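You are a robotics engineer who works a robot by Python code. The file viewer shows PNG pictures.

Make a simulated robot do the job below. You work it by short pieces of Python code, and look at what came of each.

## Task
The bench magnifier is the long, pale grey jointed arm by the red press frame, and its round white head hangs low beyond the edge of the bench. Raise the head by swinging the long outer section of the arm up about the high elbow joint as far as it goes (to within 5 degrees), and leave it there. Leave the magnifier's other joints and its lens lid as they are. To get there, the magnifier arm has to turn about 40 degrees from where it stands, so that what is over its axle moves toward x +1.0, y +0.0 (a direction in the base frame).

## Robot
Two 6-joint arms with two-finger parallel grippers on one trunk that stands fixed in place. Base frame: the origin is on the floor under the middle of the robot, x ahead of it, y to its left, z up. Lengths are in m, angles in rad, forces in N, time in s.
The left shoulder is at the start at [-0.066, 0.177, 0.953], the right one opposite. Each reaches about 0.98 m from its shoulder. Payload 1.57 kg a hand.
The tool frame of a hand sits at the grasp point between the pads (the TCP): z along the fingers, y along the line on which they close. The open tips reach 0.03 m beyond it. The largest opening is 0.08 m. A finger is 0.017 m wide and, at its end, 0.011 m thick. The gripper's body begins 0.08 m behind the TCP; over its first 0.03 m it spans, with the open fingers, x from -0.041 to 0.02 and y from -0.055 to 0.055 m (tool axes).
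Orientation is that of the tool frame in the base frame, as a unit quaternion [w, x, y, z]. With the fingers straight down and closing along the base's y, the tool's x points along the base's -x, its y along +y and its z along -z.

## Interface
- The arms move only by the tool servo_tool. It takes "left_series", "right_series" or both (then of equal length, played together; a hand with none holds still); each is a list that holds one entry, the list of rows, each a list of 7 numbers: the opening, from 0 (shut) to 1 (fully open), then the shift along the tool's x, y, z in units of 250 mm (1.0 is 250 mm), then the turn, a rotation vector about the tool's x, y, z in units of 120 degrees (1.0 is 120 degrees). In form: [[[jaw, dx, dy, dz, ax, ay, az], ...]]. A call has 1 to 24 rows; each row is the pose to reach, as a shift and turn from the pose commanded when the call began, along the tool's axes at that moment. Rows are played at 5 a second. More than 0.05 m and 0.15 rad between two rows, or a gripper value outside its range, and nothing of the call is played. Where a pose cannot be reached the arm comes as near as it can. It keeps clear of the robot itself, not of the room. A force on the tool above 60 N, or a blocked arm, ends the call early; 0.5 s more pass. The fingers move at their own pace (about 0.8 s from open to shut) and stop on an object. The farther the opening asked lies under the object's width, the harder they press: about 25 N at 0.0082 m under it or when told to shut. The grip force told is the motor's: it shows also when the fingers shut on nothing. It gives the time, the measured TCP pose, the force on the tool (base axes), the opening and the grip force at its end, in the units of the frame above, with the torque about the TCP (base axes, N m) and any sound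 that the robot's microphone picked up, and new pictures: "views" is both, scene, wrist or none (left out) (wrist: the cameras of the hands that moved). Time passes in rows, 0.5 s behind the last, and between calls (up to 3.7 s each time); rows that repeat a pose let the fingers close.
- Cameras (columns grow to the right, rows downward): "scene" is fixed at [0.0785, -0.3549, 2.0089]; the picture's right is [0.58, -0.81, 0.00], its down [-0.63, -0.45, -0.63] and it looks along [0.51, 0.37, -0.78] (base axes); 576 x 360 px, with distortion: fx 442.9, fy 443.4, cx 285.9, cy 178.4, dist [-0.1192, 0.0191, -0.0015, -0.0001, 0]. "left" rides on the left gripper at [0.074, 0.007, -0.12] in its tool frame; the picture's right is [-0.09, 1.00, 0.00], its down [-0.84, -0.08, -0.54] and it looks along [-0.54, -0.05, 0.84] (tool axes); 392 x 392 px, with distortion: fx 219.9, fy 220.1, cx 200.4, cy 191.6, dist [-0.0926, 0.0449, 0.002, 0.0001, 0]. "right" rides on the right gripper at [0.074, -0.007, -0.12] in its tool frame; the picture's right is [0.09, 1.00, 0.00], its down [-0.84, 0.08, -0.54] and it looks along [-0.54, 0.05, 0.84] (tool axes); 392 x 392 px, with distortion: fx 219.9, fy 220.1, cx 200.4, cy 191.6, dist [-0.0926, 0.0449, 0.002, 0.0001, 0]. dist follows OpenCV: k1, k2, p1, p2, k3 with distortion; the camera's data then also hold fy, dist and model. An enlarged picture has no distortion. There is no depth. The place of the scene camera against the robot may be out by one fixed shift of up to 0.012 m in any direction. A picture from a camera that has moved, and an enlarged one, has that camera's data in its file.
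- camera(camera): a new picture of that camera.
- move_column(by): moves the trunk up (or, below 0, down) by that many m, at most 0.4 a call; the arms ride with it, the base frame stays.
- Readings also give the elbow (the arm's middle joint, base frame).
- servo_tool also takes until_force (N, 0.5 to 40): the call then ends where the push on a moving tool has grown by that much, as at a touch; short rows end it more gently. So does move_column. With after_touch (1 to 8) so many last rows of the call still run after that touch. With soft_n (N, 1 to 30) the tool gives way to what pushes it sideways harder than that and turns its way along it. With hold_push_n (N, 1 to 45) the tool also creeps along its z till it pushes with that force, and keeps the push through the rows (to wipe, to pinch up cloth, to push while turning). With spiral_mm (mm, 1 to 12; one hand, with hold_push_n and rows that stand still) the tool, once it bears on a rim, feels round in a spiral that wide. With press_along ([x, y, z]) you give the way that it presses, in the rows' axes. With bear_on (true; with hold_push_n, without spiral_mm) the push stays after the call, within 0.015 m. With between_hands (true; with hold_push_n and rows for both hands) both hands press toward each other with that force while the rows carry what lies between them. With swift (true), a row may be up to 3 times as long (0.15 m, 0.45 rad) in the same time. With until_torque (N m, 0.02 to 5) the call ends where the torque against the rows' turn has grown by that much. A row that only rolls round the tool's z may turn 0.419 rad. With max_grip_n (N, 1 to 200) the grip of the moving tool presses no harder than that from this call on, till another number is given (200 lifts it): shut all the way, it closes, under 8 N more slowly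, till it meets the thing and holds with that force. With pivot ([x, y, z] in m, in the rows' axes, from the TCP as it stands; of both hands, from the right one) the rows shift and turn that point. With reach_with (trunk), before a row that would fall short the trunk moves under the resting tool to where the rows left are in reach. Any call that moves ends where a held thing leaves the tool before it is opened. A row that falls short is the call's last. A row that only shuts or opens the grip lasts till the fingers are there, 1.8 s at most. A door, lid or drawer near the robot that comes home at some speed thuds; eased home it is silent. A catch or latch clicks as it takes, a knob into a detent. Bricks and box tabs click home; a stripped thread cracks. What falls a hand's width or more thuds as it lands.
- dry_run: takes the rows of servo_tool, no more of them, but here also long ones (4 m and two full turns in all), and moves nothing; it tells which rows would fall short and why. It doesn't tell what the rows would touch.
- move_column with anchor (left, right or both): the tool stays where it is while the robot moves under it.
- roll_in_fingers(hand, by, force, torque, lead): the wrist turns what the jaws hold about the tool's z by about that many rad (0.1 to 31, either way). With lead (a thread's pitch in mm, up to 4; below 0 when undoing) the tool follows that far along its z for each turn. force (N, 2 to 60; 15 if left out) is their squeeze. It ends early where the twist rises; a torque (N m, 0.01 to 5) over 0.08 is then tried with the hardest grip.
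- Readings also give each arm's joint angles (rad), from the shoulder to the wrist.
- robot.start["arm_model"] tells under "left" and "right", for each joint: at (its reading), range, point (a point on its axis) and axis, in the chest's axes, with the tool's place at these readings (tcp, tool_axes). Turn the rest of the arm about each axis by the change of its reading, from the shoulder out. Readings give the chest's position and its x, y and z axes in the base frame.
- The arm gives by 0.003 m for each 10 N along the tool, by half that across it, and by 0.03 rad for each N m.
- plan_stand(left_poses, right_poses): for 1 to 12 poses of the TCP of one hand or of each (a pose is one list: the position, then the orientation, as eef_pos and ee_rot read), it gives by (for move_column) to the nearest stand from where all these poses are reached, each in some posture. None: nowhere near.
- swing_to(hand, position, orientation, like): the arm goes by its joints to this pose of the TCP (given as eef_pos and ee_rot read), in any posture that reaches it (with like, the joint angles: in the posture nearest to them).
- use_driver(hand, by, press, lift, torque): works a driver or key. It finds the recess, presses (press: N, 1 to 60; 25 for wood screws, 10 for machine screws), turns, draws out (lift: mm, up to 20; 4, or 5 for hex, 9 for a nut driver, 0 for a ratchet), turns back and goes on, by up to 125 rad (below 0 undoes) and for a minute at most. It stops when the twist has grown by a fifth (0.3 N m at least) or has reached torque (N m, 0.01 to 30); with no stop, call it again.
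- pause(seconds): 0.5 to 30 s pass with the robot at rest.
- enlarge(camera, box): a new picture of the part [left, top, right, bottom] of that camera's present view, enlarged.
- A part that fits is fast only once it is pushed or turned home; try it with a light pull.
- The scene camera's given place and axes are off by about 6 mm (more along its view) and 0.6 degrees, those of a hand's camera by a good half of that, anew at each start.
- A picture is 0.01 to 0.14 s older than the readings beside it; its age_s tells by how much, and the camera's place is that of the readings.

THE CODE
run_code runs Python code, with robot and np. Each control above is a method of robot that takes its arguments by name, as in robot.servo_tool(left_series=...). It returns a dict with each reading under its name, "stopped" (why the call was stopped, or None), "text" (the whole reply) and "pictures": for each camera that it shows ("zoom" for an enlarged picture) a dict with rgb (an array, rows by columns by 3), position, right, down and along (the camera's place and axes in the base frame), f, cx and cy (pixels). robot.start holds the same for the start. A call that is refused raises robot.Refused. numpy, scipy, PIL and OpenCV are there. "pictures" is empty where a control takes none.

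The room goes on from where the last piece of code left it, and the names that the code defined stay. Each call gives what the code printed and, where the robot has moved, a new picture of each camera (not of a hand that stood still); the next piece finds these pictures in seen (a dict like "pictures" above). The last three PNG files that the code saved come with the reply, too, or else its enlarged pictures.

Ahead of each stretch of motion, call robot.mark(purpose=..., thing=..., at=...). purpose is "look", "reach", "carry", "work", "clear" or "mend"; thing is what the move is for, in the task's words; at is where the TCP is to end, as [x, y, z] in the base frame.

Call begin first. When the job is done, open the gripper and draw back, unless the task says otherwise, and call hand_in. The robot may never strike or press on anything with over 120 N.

Request:
begin()

```text
The code runs in /workdir/runs/start0.
time_s: 0.0
left_eef_pos: [0.4841, 0.1781, 1.1819]
left_ee_rot: [0.001, 0.0, 1.0, 0.0]
left_contact_force: [1.2, 0.2, -0.1]
left_moment: [0.01, 0.03, 0.01]
left_width: 0.0799
left_grip_force: 0.0
left_joint angles: [0.0, 0.419, 0.0, 0.799, 0.0, 1.403, 0.0]
left_elbow: [0.1263, 0.1775, 1.2371]
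right_eef_pos: [0.3783, -0.1763, 1.1808]
right_ee_rot: [0.0, 0.0, 1.0, 0.0]
right_contact_force: [0.1, 0.1, -0.6]
right_moment: [-0.04, -0.02, -0.03]
right_width: 0.0797
right_grip_force: 0.0
right_joint angles: [0.0, -0.003, 0.0, 0.995, 0.0, 1.403, 0.0]
right_elbow: [-0.0067, -0.176, 1.2929]
trunk travel left (down, up): [-0.238, 0.09]
chest position: [-0.0955, -0.0002, 0.9585]
chest axes: [[0.986, 0.0, -0.1667], [0.0, 1.0, 0.0], [0.1667, 0.0, 0.986]]
at 0 s; pictures: scene, right, left
```

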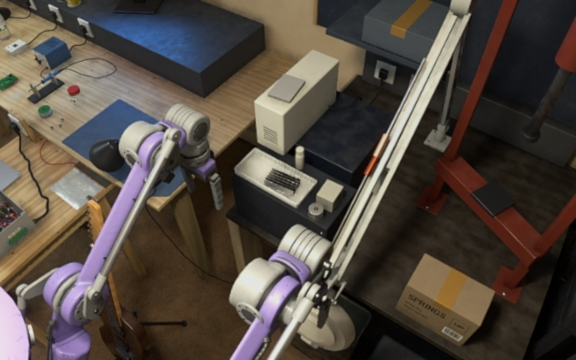

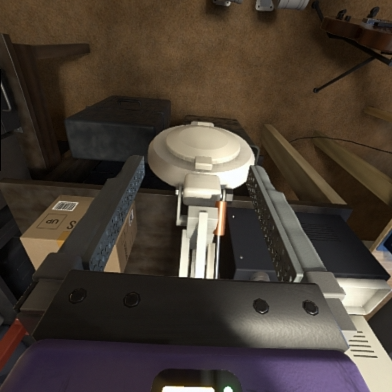

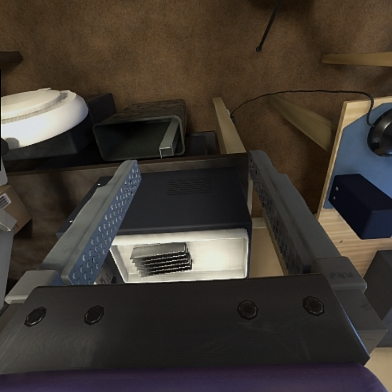

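```python
import numpy as np, cv2, json
from PIL import Image
print(robot.start.keys())
for k,v in robot.start.items():
    if k not in('pictures','text'): print(k, v)
for c,p in robot.start['pictures'].items():
    print(c,{k:(v if k!='rgb' else v.shape) for k,v in p.items()})
r=robot.enlarge(camera='scene',box=[260,0,576,200])
z1=r['pictures']['zoom']; print({k:(v if k!='rgb' else v.shape) for k,v in z1.items()})
r=robot.enlarge(camera='scene',box=[220,180,460,360])
z2=r['pictures']['zoom']
Image.fromarray(robot.start['pictures']['scene']['rgb']).resize((1728,1080),Image.LANCZOS).save('s.png')
Image.fromarray(z1['rgb']).save('z1.png');Image.fromarray(z2['rgb']).save('z2.png')
```

```text
dict_keys(['stopped', 'text', 'time_s', 'left_eef_pos', 'left_ee_rot', 'left_contact_force', 'left_moment', 'left_width', 'left_grip_force', 'left_joint angles', 'left_elbow', 'right_eef_pos', 'right_ee_rot', 'right_contact_force', 'right_moment', 'right_width', 'right_grip_force', 'right_joint angles', 'right_elbow', 'trunk travel left (down, up)', 'chest position', 'chest axes', 'pictures', 'arm_model'])
stopped None
time_s 0.0
left_eef_pos [0.4841, 0.1781, 1.1819]
left_ee_rot [0.001, 0.0, 1.0, 0.0]
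left_contact_force [1.2, 0.2, -0.1]
left_moment [0.01, 0.03, 0.01]
left_width 0.0799
left_grip_force 0.0
left_joint angles [0.0, 0.419, 0.0, 0.799, 0.0, 1.403, 0.0]
left_elbow [0.1263, 0.1775, 1.2371]
right_eef_pos [0.3783, -0.1763, 1.1808]
right_ee_rot [0.0, 0.0, 1.0, 0.0]
right_contact_force [0.1, 0.1, -0.6]
right_moment [-0.04, -0.02, -0.03]
right_width 0.0797
right_grip_force 0.0
right_joint angles [0.0, -0.003, 0.0, 0.995, 0.0, 1.403, 0.0]
right_elbow [-0.0067, -0.176, 1.2929]
trunk travel left (down, up) [-0.238, 0.09]
chest position [-0.0955, -0.0002, 0.9585]
chest axes [[0.986, 0.0, -0.1667], [0.0, 1.0, 0.0], [0.1667, 0.0, 0.986]]
arm_model {'left': {'at': [0.00035, 0.41958, 0.0, 0.79954, 0.0, 1.40307, -0.00052], 'range': [[-2.25147, 2.25147], [-0.90757, 1.46608], [0.0, 0.0], [0.48869, 2.9147], [-2.86234, 2.86234], [-2.00713, 2.00713], [-3.00197, 3.00197]], 'point': [[0.03, 0.1766, -0.1619], [0.03, 0.1766, 0.0], [0.0719, 0.1766, 0.094], [0.1698, 0.1766, 0.3134], [0.3969, 0.1767, 0.5343], [0.4969, 0.1767, 0.5343], [0.5078, 0.1767, 0.4702]], 'axis': [[0.0, 0.0, 1.0], [0.0, 0.0, 0.0], [0.0, 0.0, 0.0], [0.0, 0.0, 0.0], [-1.0, -0.0004, 0.0], [-0.0004, 1.0, 0.0], [-0.167, 0.0, 0.986]], 'slides': [False, False, False, False, False, False, False], 'tcp': [0.5337, 0.1768, 0.3173], 'tool_axes': [[-0.986, 0.0, -0.167], [0.0, 1.0, 0.0], [0.167, 0.0, -0.986]]}, 'right': {'at': [0.0, -0.00262, 0.0, 0.99484, -0.00017, 1.4029, 0.00017], 'range': [[-2.25147, 2.25147], [-0.90757, 1.46608], [0.0, 0.0], [0.48869, 2.9147], [-2.86234, 2.86234], [-2.00713, 2.00713], [-3.00197, 3.00197]], 'point': [[0.03, -0.1766, -0.1619], [0.03, -0.1766, 0.0], [0.0297, -0.1766, 0.103], [0.0291, -0.1766, 0.3432], [0.2948, -0.1766, 0.5158], [0.3948, -0.1766, 0.5157], [0.4056, -0.1766, 0.4517]], 'axis':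 [[0.0, 0.0, -1.0], [0.0, 0.0, 0.0], [0.0, 0.0, 0.0], [0.0, 0.0, 0.0], [1.0, 0.0, 0.0], [0.0, 1.0, -0.0001], [0.1671, -0.0001, -0.986]], 'slides': [False, False, False, False, False, False, False], 'tcp': [0.4315, -0.1766, 0.2988], 'tool_axes': [[-0.986, 0.0002, -0.1671], [0.0002, 1.0, -0.0001], [0.1671, -0.0001, -0.986]]}}
scene {'position': array([ 0.0785, -0.3549,  2.0089]), 'right': array([ 0.5801, -0.8145,  0.    ]), 'down': array([-0.6317, -0.4499, -0.6313]), 'along': array([ 0.5142,  0.3663, -0.7755]), 'f': 442.9, 'cx': 285.9, 'cy': 178.4, 'fy': 443.4, 'dist': array([-1.192e-01,  1.910e-02, -1.500e-03, -1.000e-04,  0.000e+00]), 'model': 'radial', 'age_s': 0.114, 'rgb': (360, 576, 3)}
right {'position': array([ 0.3061, -0.183 ,  1.3011]), 'right': array([-0.0918,  0.9958,  0.001 ]), 'down': array([0.8368, 0.0767, 0.5421]), 'along': array([ 0.5397,  0.0506, -0.8403]), 'f': 219.9, 'cx': 200.4, 'cy': 191.6, 'fy': 220.1, 'dist': array([-0.0926,  0.0449,  0.002 ,  0.0001,  0.    ]), 'model': 'radial', 'age_s': 0.025, 'rgb': (392, 392, 3)}
left {'position': array([0.4093, 0.1833, 1.3013]), 'right': array([9.300e-02, 9.956e-01, 4.000e-04]), 'down': array([ 0.8367, -0.0783,  0.542 ]), 'along': array([ 0.5397, -0.05  , -0.8403]), 'f': 219.9, 'cx': 200.4, 'cy': 191.6, 'fy': 220.1, 'dist': array([-0.0926,  0.0449,  0.002 ,  0.0001,  0.    ]), 'model': 'radial', 'age_s': 0.019, 'rgb': (392, 392, 3)}
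{'position': array([ 0.0785, -0.3549,  2.0089]), 'right': array([ 0.5801, -0.8145,  0.    ]), 'down': array([-0.6317, -0.4499, -0.6313]), 'along': array([ 0.5142,  0.3663, -0.7755]), 'f': 739.8, 'cx': 48.9, 'cy': 319.7, 'age_s': 0.114, 'rgb': (358, 576, 3)}
at 0 s; pictures: s.png, z1.png, z2.png
```

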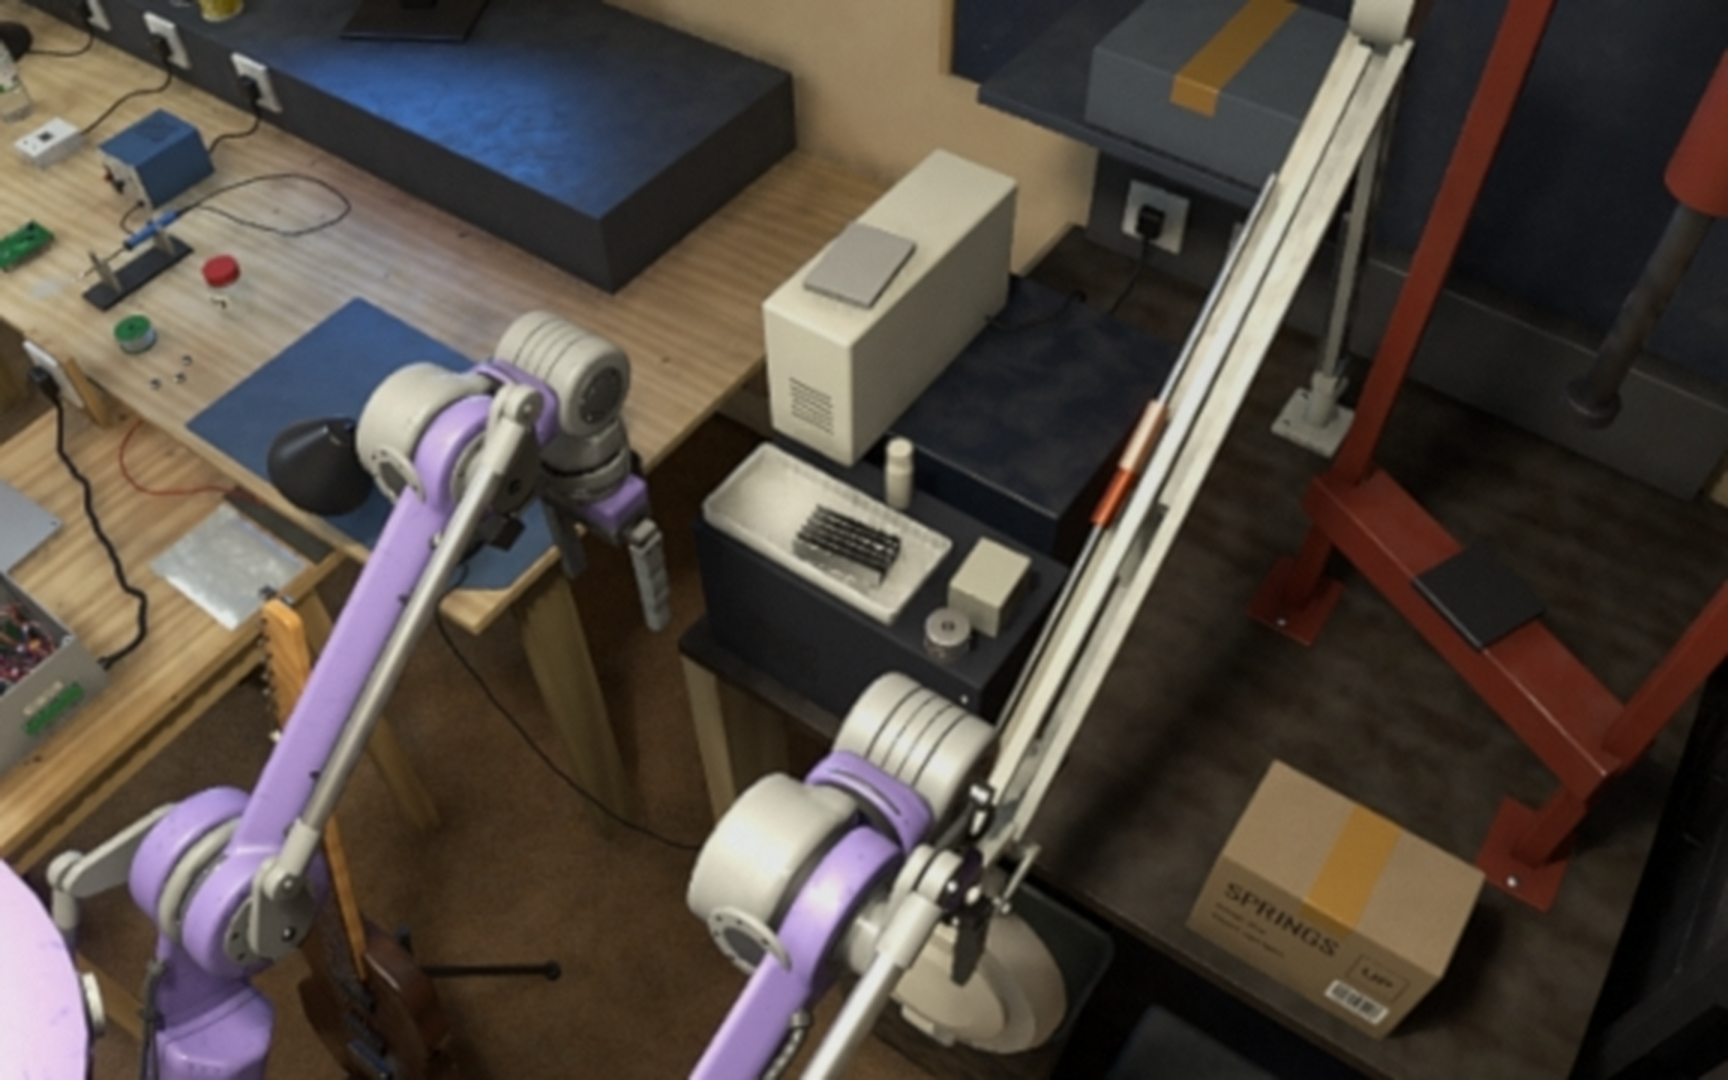

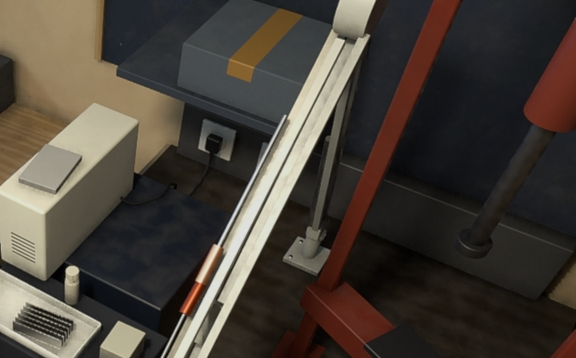

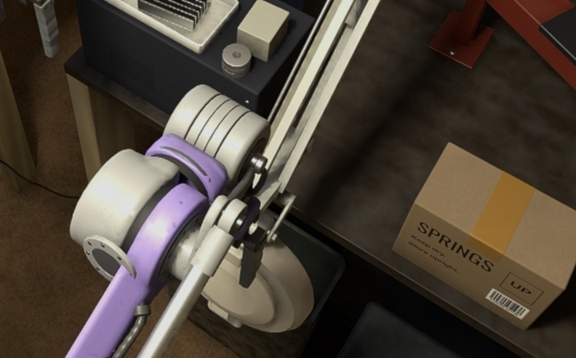

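```python
Z={}
def zoom(name,cam,box):
    r=robot.enlarge(camera=cam,box=box); Z[name]=r['pictures']['zoom']; return Z[name]
def show(fn,*ps,scale=1.5):
    ims=[p['rgb'] if isinstance(p,dict) else p for p in ps]
    H=max(i.shape[0] for i in ims)
    im=np.hstack([np.pad(i,((0,H-i.shape[0]),(0,0),(0,0))) for i in ims])
    Image.fromarray(im).resize((int(im.shape[1]*scale),int(H*scale)),Image.LANCZOS).save(fn)
a=zoom('elb','scene',[410,0,506,96]); b=zoom('mid','scene',[330,110,426,206]); c=zoom('low','scene',[285,215,381,311])
for p in (a,b,c): print({k:(v if k!='rgb' else v.shape) for k,v in p.items()})
show('a.png',a,b,c,scale=1)
d=zoom('rh','right',[130,110,300,280]); e=zoom('lh','left',[0,60,130,190])
show('b.png',d,e,scale=2)
for p in (d,e): print({k:(v if k!='rgb' else v.shape) for k,v in p.items()})
show('c.png',robot.start['pictures']['right'],robot.start['pictures']['left'],scale=2)
```

```text
{'position': array([ 0.0785, -0.3549,  2.0089]), 'right': array([ 0.5801, -0.8145,  0.    ]), 'down': array([-0.6317, -0.4499, -0.6313]), 'along': array([ 0.5142,  0.3663, -0.7755]), 'f': 1530.1, 'cx': -329.1, 'cy': 646.1, 'age_s': 0.114, 'rgb': (358, 576, 3)}
{'position': array([ 0.0785, -0.3549,  2.0089]), 'right': array([ 0.5801, -0.8145,  0.    ]), 'down': array([-0.6317, -0.4499, -0.6313]), 'along': array([ 0.5142,  0.3663, -0.7755]), 'f': 1633.2, 'cx': -55.6, 'cy': 255.2, 'age_s': 0.114, 'rgb': (358, 576, 3)}
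{'position': array([ 0.0785, -0.3549,  2.0089]), 'right': array([ 0.5801, -0.8145,  0.    ]), 'down': array([-0.6317, -0.4499, -0.6313]), 'along': array([ 0.5142,  0.3663, -0.7755]), 'f': 1615.5, 'cx': 113.0, 'cy': -133.8, 'age_s': 0.114, 'rgb': (358, 576, 3)}
{'position': array([ 0.3061, -0.183 ,  1.3011]), 'right': array([-0.0918,  0.9958,  0.001 ]), 'down': array([0.8368, 0.0767, 0.5421]), 'along': array([ 0.5397,  0.0506, -0.8403]), 'f': 493.3, 'cx': 161.5, 'cy': 188.5, 'age_s': 0.025, 'rgb': (392, 392, 3)}
{'position': array([0.4093, 0.1833, 1.3013]), 'right': array([9.300e-02, 9.956e-01, 4.000e-04]), 'down': array([ 0.8367, -0.0783,  0.542 ]), 'along': array([ 0.5397, -0.05  , -0.8403]), 'f': 618.4, 'cx': 591.8, 'cy': 393.0, 'age_s': 0.019, 'rgb': (392, 392, 3)}
at 0 s; pictures: a.png, b.png, c.png
```

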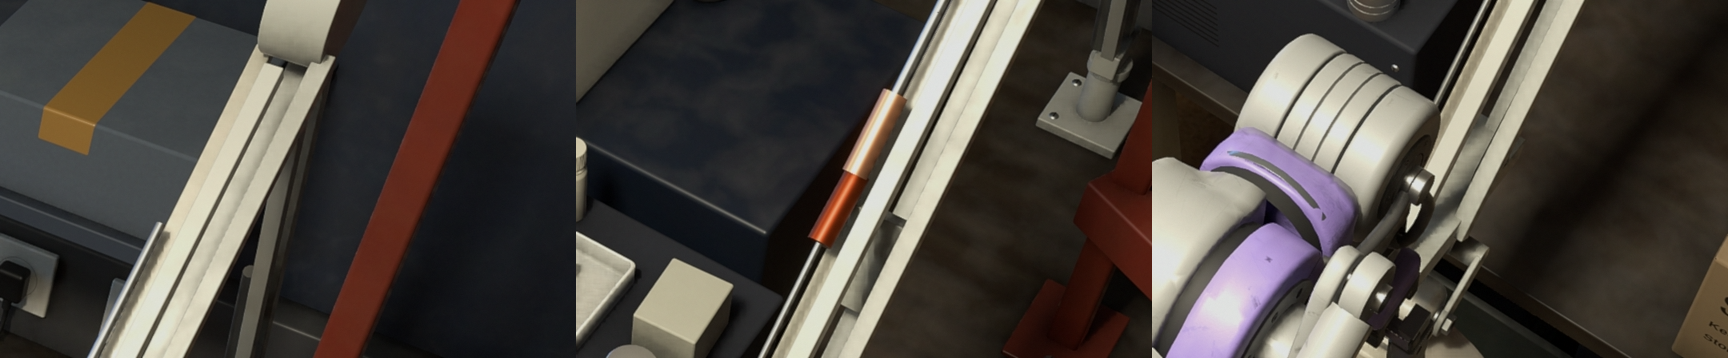

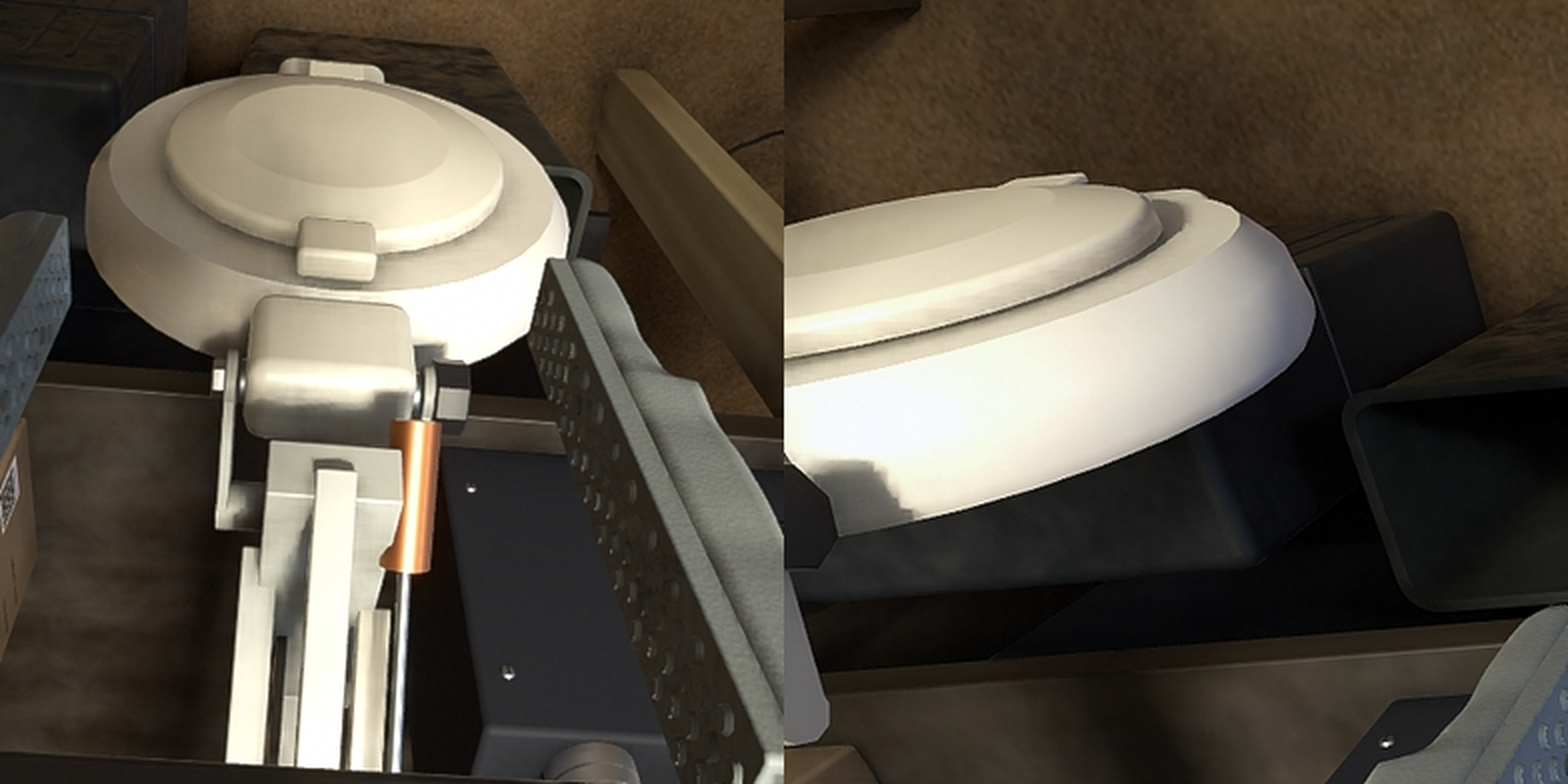

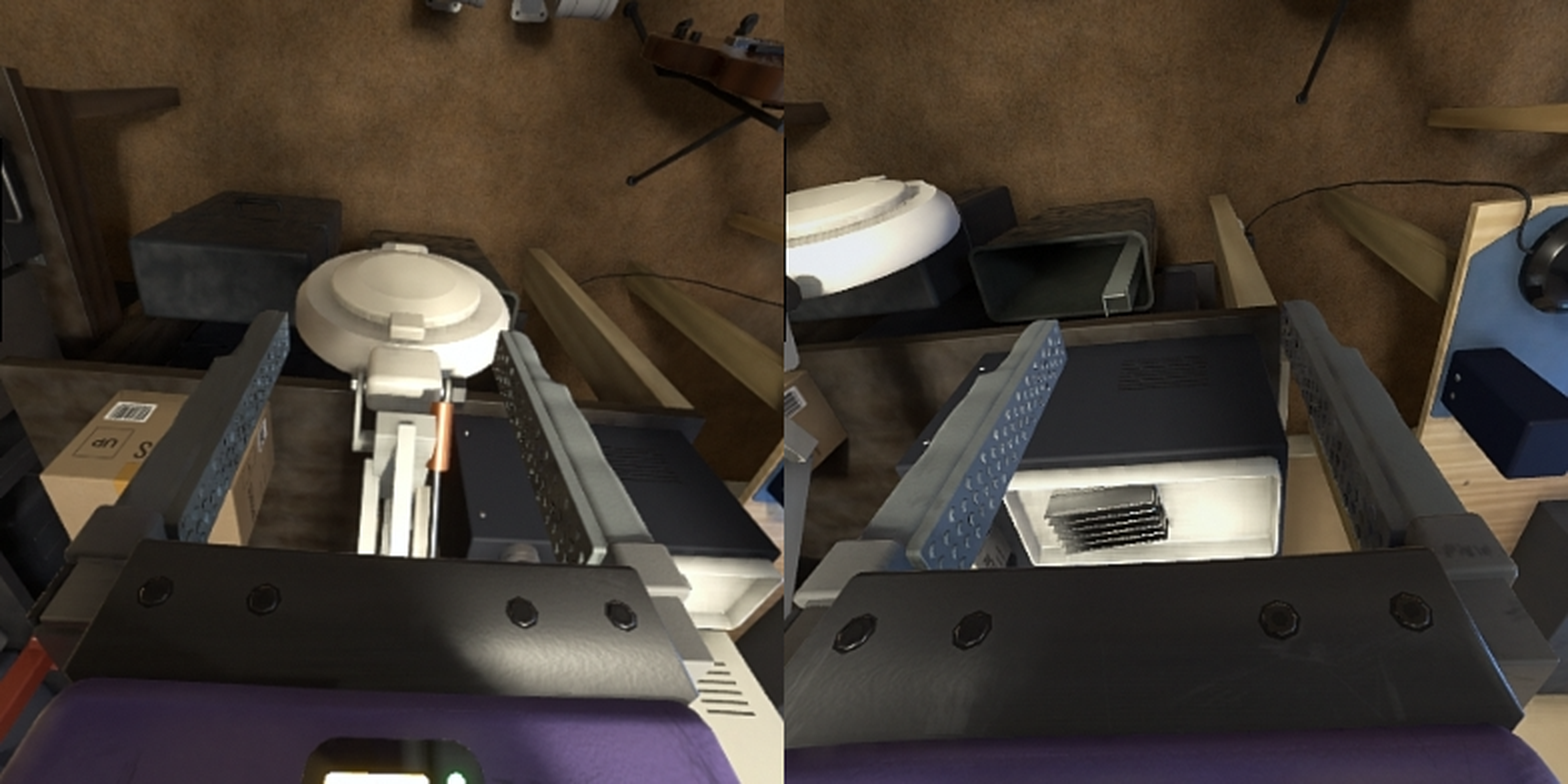

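```python
def ray(p,u,v):
    fy=p.get('fy',p['f'])
    if 'dist' in p and p['dist'] is not None:
        K=np.array([[p['f'],0,p['cx']],[0,fy,p['cy']],[0,0,1]])
        x,y=cv2.undistortPointsIter(np.array([[[u,v]]],float),K,np.array(p['dist']),None,None,(3,100,1e-9))[0,0]
    else: x,y=(u-p['cx'])/p['f'],(v-p['cy'])/fy
    d=x*p['right']+y*p['down']+p['along']
    return np.array(p['position']),d/np.linalg.norm(d)
def tri(*rs):
    A=np.zeros((3,3));b=np.zeros(3)
    for o,d in rs:
        M=np.eye(3)-np.outer(d,d);A+=M;b+=M@o
    X=np.linalg.solve(A,b)
    return X.round(4),[round(float(np.linalg.norm(np.cross(X-o,d))),4) for o,d in rs]
def onp(r,ax,val):
    o,d=r; return (o+d*(val-o[ax])/d[ax]).round(4)
def proj(p,X):
    X=np.array(X)-p['position']; x,y,z=X@p['right'],X@p['down'],X@p['along']; x/=z;y/=z
    if 'dist' in p:
        k1,k2,p1,p2,k3=p['dist'];r2=x*x+y*y;s=1+k1*r2+k2*r2*r2+k3*r2**3
        x,y=x*s+2*p1*x*y+p2*(r2+2*x*x),y*s+p1*(r2+2*y*y)+2*p2*x*y
    return np.array([p['f']*x+p['cx'],p.get('fy',p['f'])*y+p['cy']])
print('bolt',tri(ray(Z['low'],295,326),ray(Z['rh'],108,189.5)))
a=zoom('low2','scene',[305,255,365,315]); b=zoom('rh2','right',[165,200,245,280])
show('a.png',a,b,scale=2)
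a=zoom('elb2','scene',[435,0,485,40]); b=zoom('base','scene',[410,110,470,160])
show('b.png',a,b,scale=1.5)
a=zoom('head','scene',[280,290,370,360]); b=zoom('lh2','left',[0,110,80,260])
show('c.png',a,b,scale=2)
```

```text
bolt (array([ 0.4947, -0.2025,  1.0143]), [0.0001, 0.0001])
at 0 s; pictures: a.png, b.png, c.png
```

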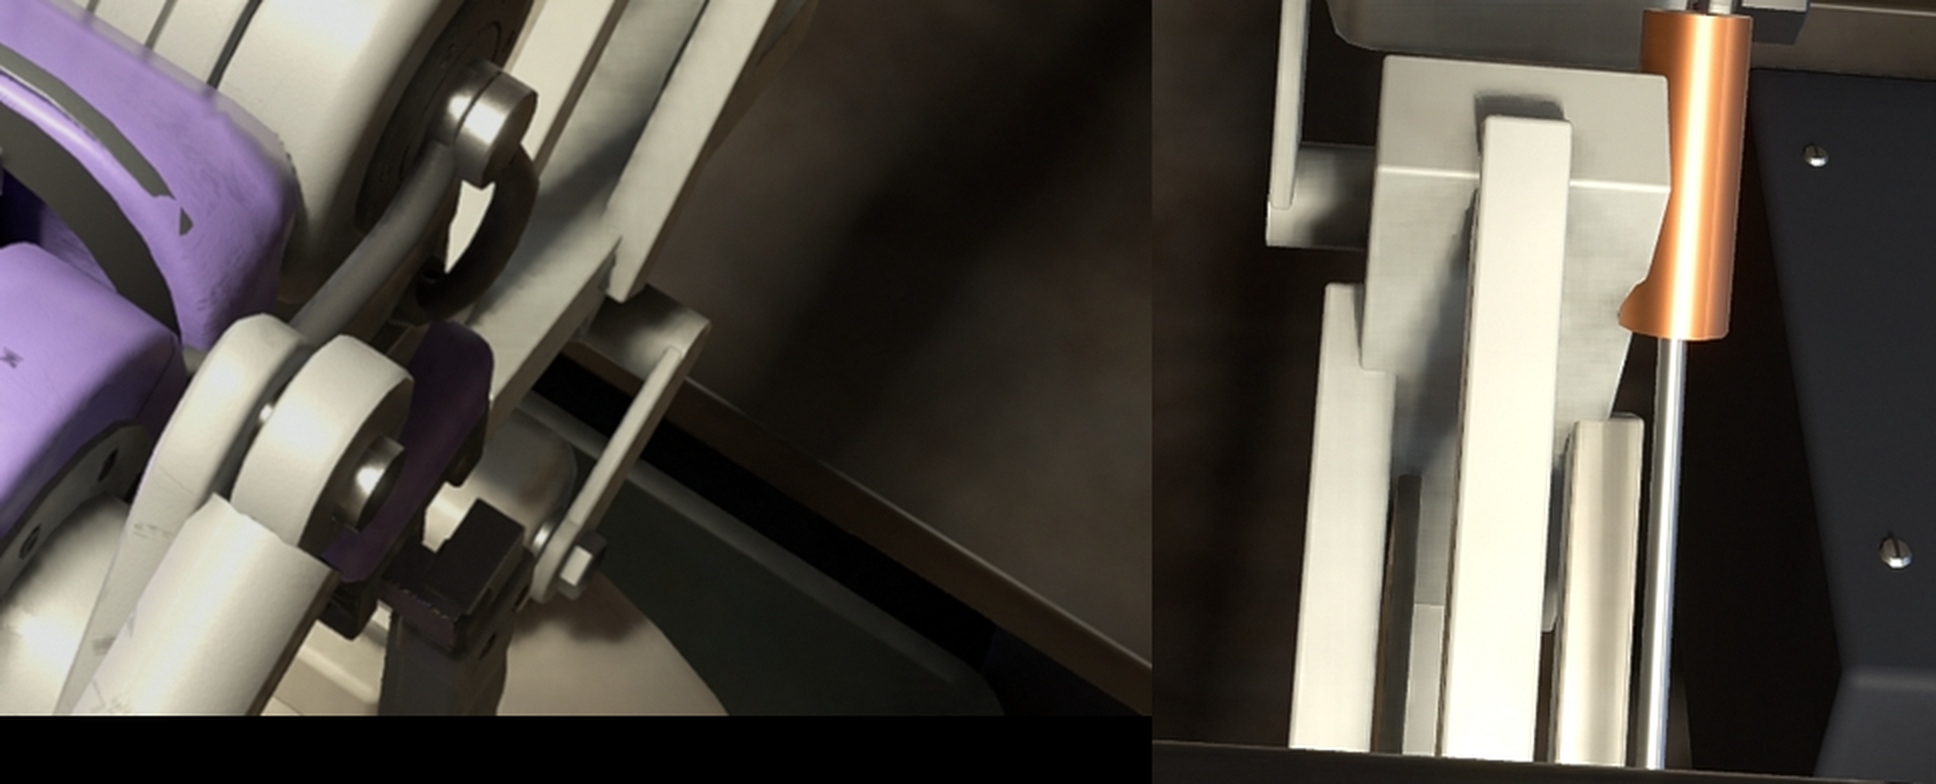

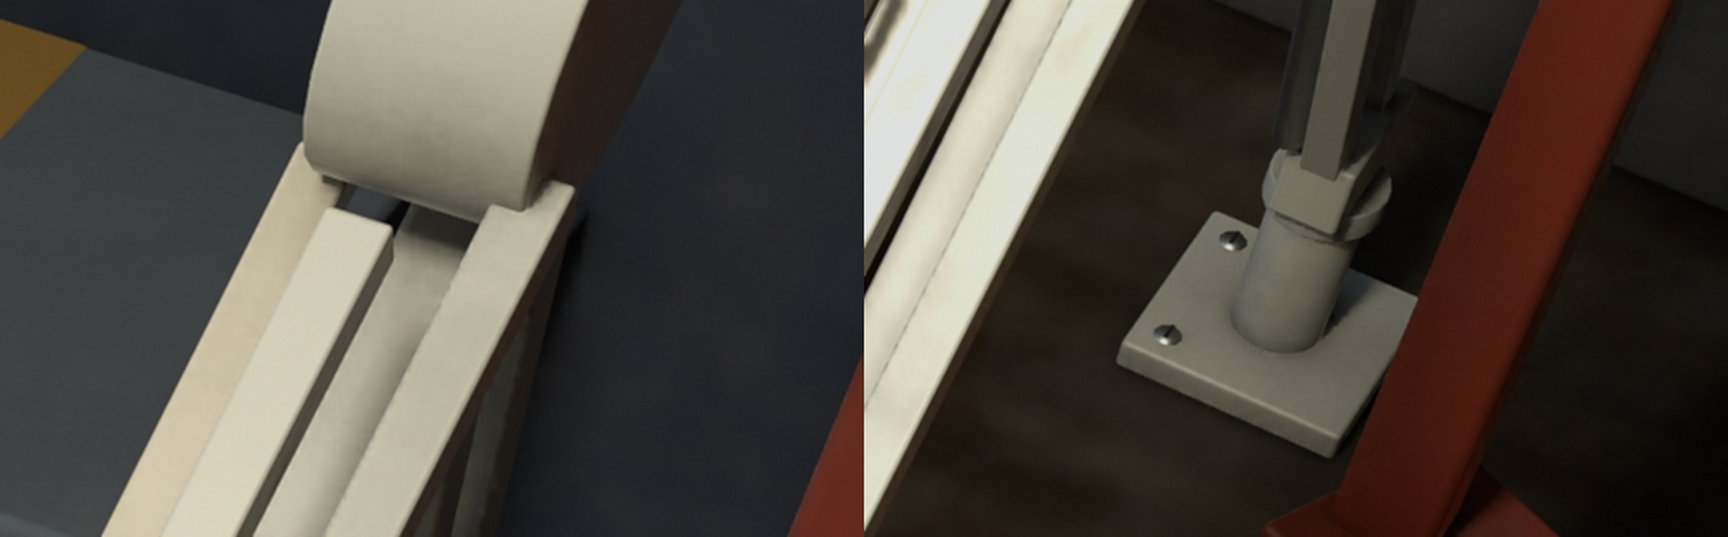

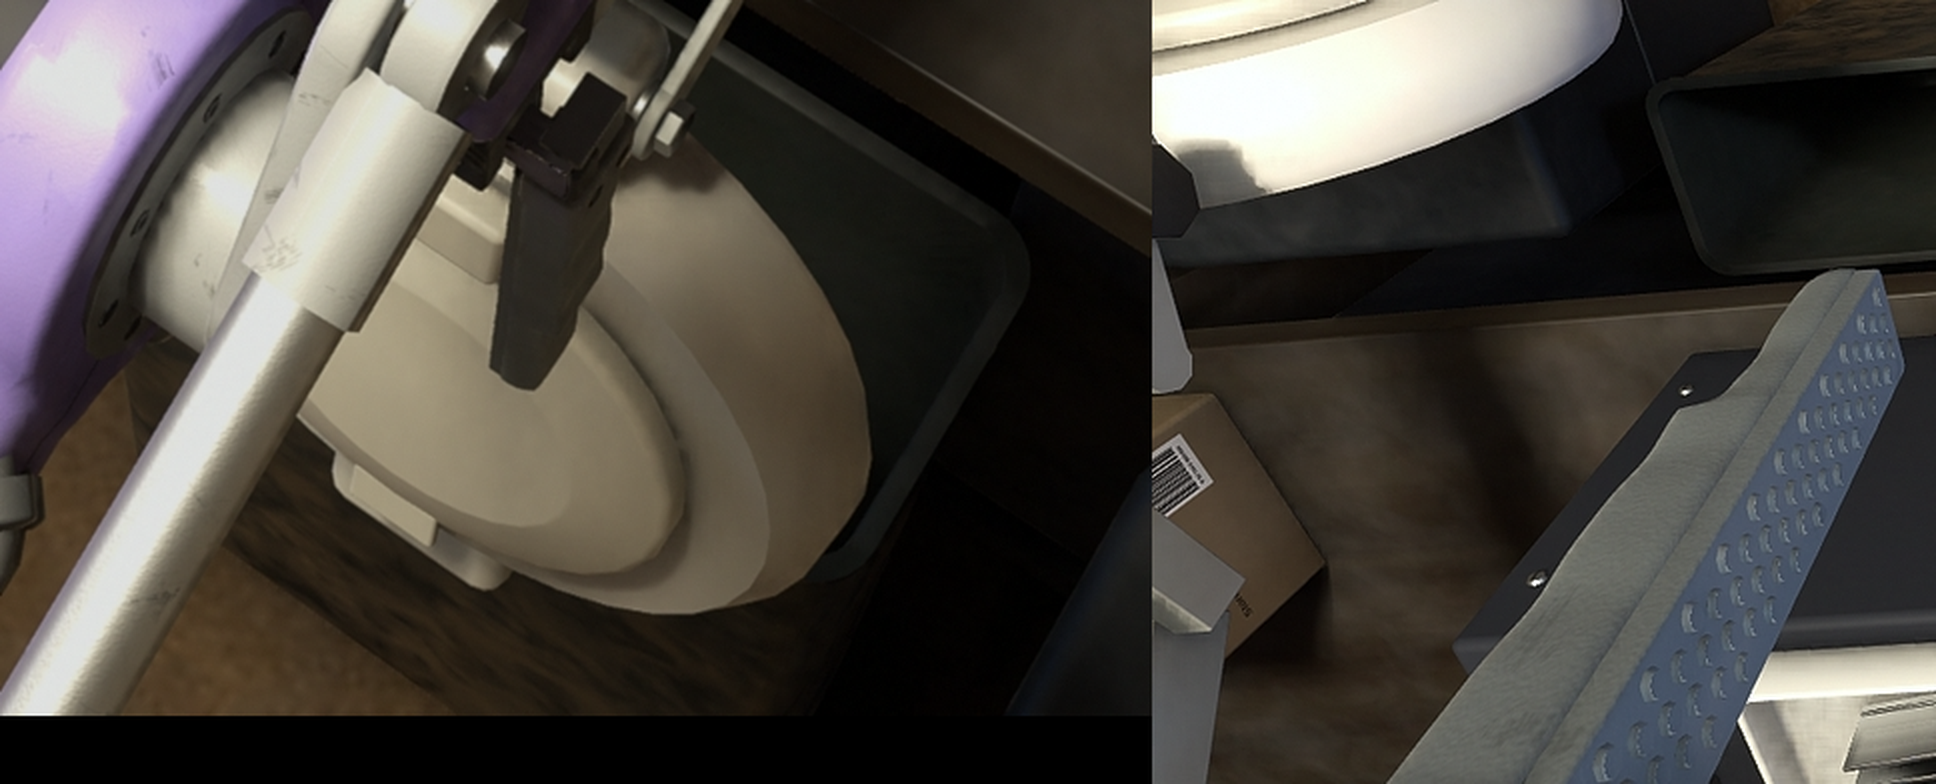

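```python
S=robot.start['pictures']['scene'];R0=robot.start['pictures']['right'];L0=robot.start['pictures']['left']
print('right bar end outer',tri(ray(Z['low2'],625/2,300/2),ray(Z['rh2'],87,142.5)))
print('bracket corner',tri(ray(Z['low2'],711/2,322/2),ray(Z['rh2'],(1268-1152)/2,245/2)))
print('screw on the black box',tri(ray(Z['low'],1395-1152,67),ray(Z['rh2'],(1895-1152)/2,551/2),ray(Z['lh2'],(1537-1152)/2,578/2)))
print(' s+r',tri(ray(Z['low'],1395-1152,67),ray(Z['rh2'],(1895-1152)/2,551/2)))
print(' r+l',tri(ray(Z['rh2'],(1895-1152)/2,551/2),ray(Z['lh2'],(1537-1152)/2,578/2)))
print('screw low r+l',tri(ray(Z['rh2'],(1815-1152)/2,155/2),ray(Z['lh2'],(1686-1152)/2,391/2)))
a=zoom('box','scene',[385,245,505,350]); b=zoom('rbox','right',[10,170,150,290])
show('a.png',a,b,scale=2)
a=zoom('m1','scene',[380,50,460,130]); b=zoom('m2','scene',[345,120,425,200]);c=zoom('m3','scene',[315,185,395,265])
show('b.png',a,b,c,scale=1.1)
a=zoom('lh3','left',[0,130,50,230]);show('c.png',a,scale=2)
```

```text
right bar end outer (array([ 0.5294, -0.1881,  1.0602]), [0.0004, 0.0004])
bracket corner (array([ 0.5509, -0.1993,  1.028 ]), [0.0002, 0.0002])
screw on the black box (array([ 0.64  , -0.0701,  1.0086]), [0.0034, 0.0012, 0.0024])
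 s+r (array([ 0.6483, -0.0668,  1.0002]), [0.0011, 0.0011])
 r+l (array([ 0.6384, -0.0709,  1.008 ]), [0.0007, 0.0007])
screw low r+l (array([ 0.6401, -0.0704,  0.8786]), [0.0011, 0.0011])
at 0 s; pictures: a.png, b.png, c.png
```

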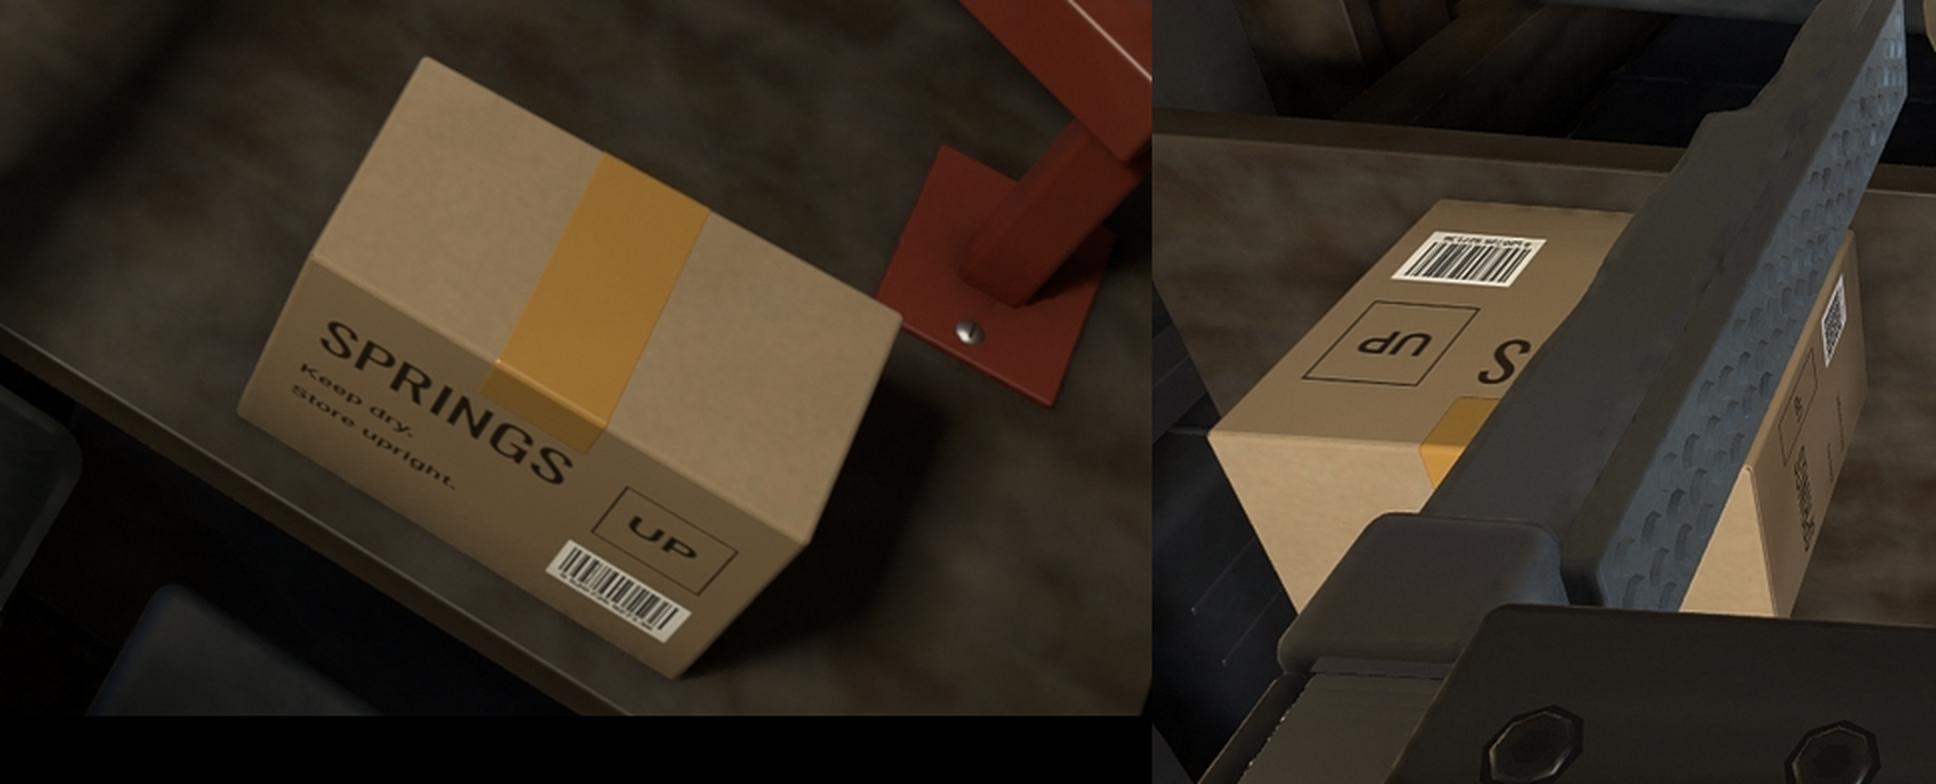

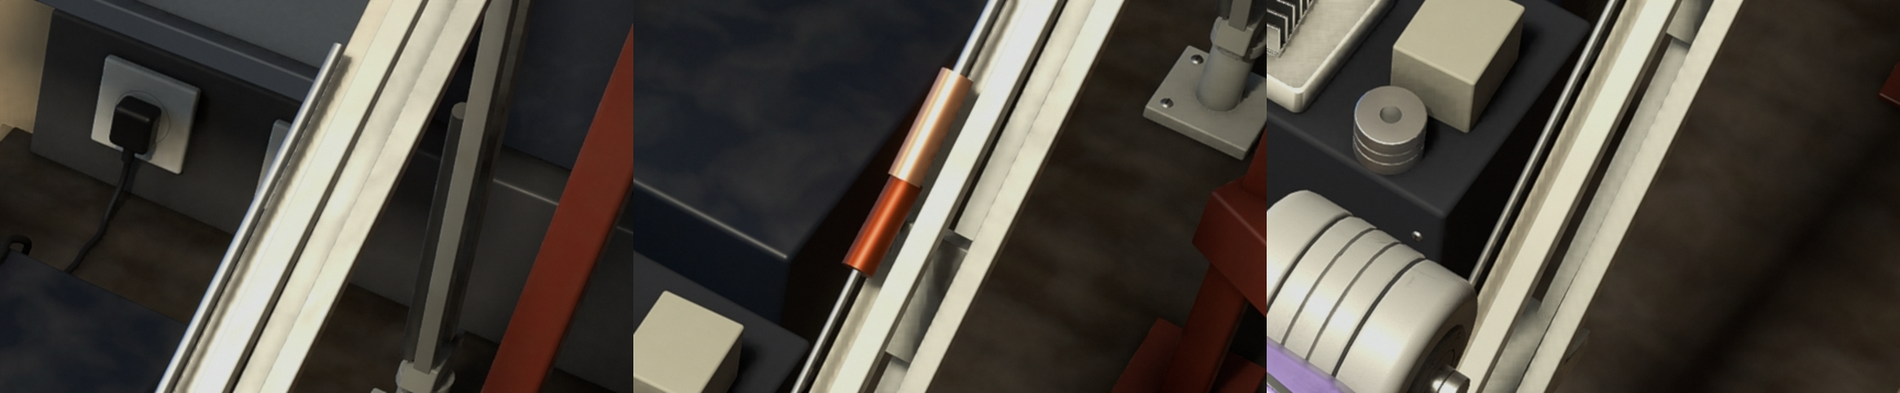

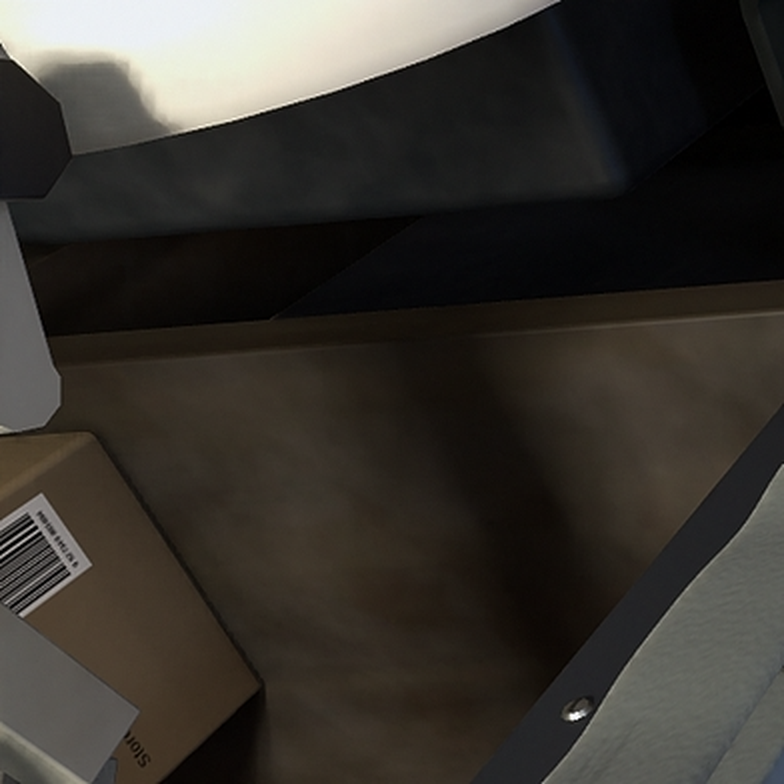

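```python
print('box bottom R',tri(ray(Z['box'],678/2,679/2),ray(Z['rbox'],(1442-1152)/2,199/2)))
print('box top R',tri(ray(Z['box'],808/2,542/2),ray(Z['rbox'],(1209-1152)/2,434/2)))
print('box bottom L',tri(ray(Z['box'],237/2,412/2),ray(Z['rbox'],(1853-1152)/2,230/2),ray(Z['lh3'],92/2,433/2)))
print('box bottom L r+l',tri(ray(Z['rbox'],(1853-1152)/2,230/2),ray(Z['lh3'],92/2,433/2)))
print('box bottom L s+r',tri(ray(Z['box'],237/2,412/2),ray(Z['rbox'],(1853-1152)/2,230/2)))
print('box top L',tri(ray(Z['box'],313/2,255/2),ray(Z['rbox'],(1748-1152)/2,465/2)))
for zt in (0.84,0.85,0.86,0.87):
    print(zt,[onp(ray(Z['base'],(u-864)/1.5,v/1.5),2,zt) for u,v in ((1117,361),(1331,457))], onp(ray(Z['base'],(1280-864)/1.5,315/1.5),2,zt+0.015))
for y in (-0.175,-0.188,-0.2):
    print(y,'right bar top end',onp(ray(Z['elb2'],574/1.5,188/1.5),1,y))
for y in (-0.155,-0.17,-0.185):
    print(y,'mid bar top end',onp(ray(Z['elb2'],360/1.5,218/1.5),1,y))
```

```text
box bottom R (array([ 0.6534, -0.5222,  0.832 ]), [0.0024, 0.0024])
box top R (array([ 0.6509, -0.5203,  0.9913]), [0.0016, 0.0016])
box bottom L (array([ 0.6432, -0.3224,  0.8432]), [0.0047, 0.001, 0.0045])
box bottom L r+l (array([ 0.6389, -0.3199,  0.8455]), [0.0019, 0.0019])
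box bottom L s+r (array([ 0.6517, -0.3236,  0.8334]), [0.0016, 0.0016])
box top L (array([ 0.6506, -0.3236,  0.9898]), [0.0016, 0.0016])
0.84 [array([ 1.284 , -0.1212,  0.84  ]), array([ 1.2843, -0.1996,  0.84  ])] [ 1.3216 -0.161   0.855 ]
0.85 [array([ 1.2737, -0.1232,  0.85  ]), array([ 1.274 , -0.2009,  0.85  ])] [ 1.3109 -0.1626  0.865 ]
0.86 [array([ 1.2633, -0.1252,  0.86  ]), array([ 1.2637, -0.2022,  0.86  ])] [ 1.3001 -0.1643  0.875 ]
0.87 [array([ 1.253 , -0.1272,  0.87  ]), array([ 1.2534, -0.2036,  0.87  ])] [ 1.2893 -0.166   0.885 ]
-0.175 right bar top end [ 1.0546 -0.175   1.4938]
-0.188 right bar top end [ 0.9841 -0.188   1.531 ]
-0.2 right bar top end [ 0.919  -0.2     1.5653]
-0.155 mid bar top end [ 0.988  -0.155   1.5126]
-0.17 mid bar top end [ 0.9197 -0.17    1.5499]
-0.185 mid bar top end [ 0.8515 -0.185   1.5871]
at 0 s; pictures: none, as the robot has not moved
```

```python
print('front tab',tri(ray(Z['rh'],331/2,63/2),ray(Z['head'],420/2,545/2)))
print('lid tab',tri(ray(Z['rh'],310/2,61/2),ray(Z['head'],432/2,543/2)))
print('head right rim',tri(ray(Z['rh'],86/2,225/2),ray(Z['head'],868/2,490/2)))
print('head left rim',tri(ray(Z['rh'],570/2,250/2),ray(Z['lh'],(1260-784)/2,385/2)))
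print('leg foot right table',onp(ray(R0,89,49),2,0))
for z in (0.7,0.8,0.9): print(z,onp(ray(R0,3,35),2,z),onp(ray(R0,45,168),2,z))
a=zoom('rr','right',[0,0,130,200]); b=zoom('rr2','right',[0,190,130,392]); show('a.png',a,b,scale=2)
a=zoom('sr','scene',[440,200,576,360]); b=zoom('sl','scene',[0,220,160,360]); show('b.png',a,b,scale=1.5)
from scipy.spatial.transform import Rotation as Rot
def q2R(q): return Rot.from_quat([q[1],q[2],q[3],q[0]]).as_matrix()
def R2q(R):
    q=Rot.from_matrix(R).as_quat(); return [float(q[3]),float(q[0]),float(q[1]),float(q[2])]
E=np.array([0.97,-0.167,1.53])
def grip_pose(th,r,a,sg=1,E=E,off=0):
    u=np.array([np.cos(th),0,np.sin(th)]); n=np.array([-np.sin(th),0,np.cos(th)])
    z=np.array([0,-1,0])*np.cos(a)+u*np.sin(a)
    x=sg*(-u*np.cos(a)+np.array([0,-1,0])*np.sin(a))
    return E-r*u+off*n,np.column_stack([x,np.cross(z,x),z])
for r in (0.5,0.57):
  for a in (0,15,30):
    for sg in (1,-1):
        ps=[grip_pose(np.radians(t),r,np.radians(a),sg) for t in (46,30,15,2)]
        out=robot.plan_stand(left_poses=[list(map(float,p))+R2q(R) for p,R in ps])
        print(r,a,sg,out['text'][:200])
```

```text
front tab (array([ 0.4637, -0.1638,  0.7212]), [0.0015, 0.0015])
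lid tab (array([ 0.4443, -0.1769,  0.7935]), [0.0016, 0.0016])
head right rim (array([ 0.4988, -0.2743,  0.8832]), [0.0029, 0.0029])
head left rim (array([ 0.4925, -0.0536,  0.8938]), [0.0031, 0.0031])
leg foot right table [ 0.3258 -0.7539  0.    ]
0.7 [ 0.3065 -0.6371  0.7   ] [ 0.6479 -0.6425  0.7   ]
0.8 [ 0.3065 -0.5616  0.8   ] [ 0.591  -0.5661  0.8   ]
0.9 [ 0.3064 -0.486   0.9   ] [ 0.5342 -0.4896  0.9   ]
0.5 0 1 by: None
0.5 0 -1 by: None
0.5 15 1 by: None
0.5 15 -1 by: None
0.5 30 1 by: None
0.5 30 -1 by: None
0.57 0 1 by: None
0.57 0 -1 by: None
0.57 15 1 by: None
0.57 15 -1 by: None
0.57 30 1 by: None
0.57 30 -1 by: None
at 0 s; pictures: scene, a.png, b.png
```

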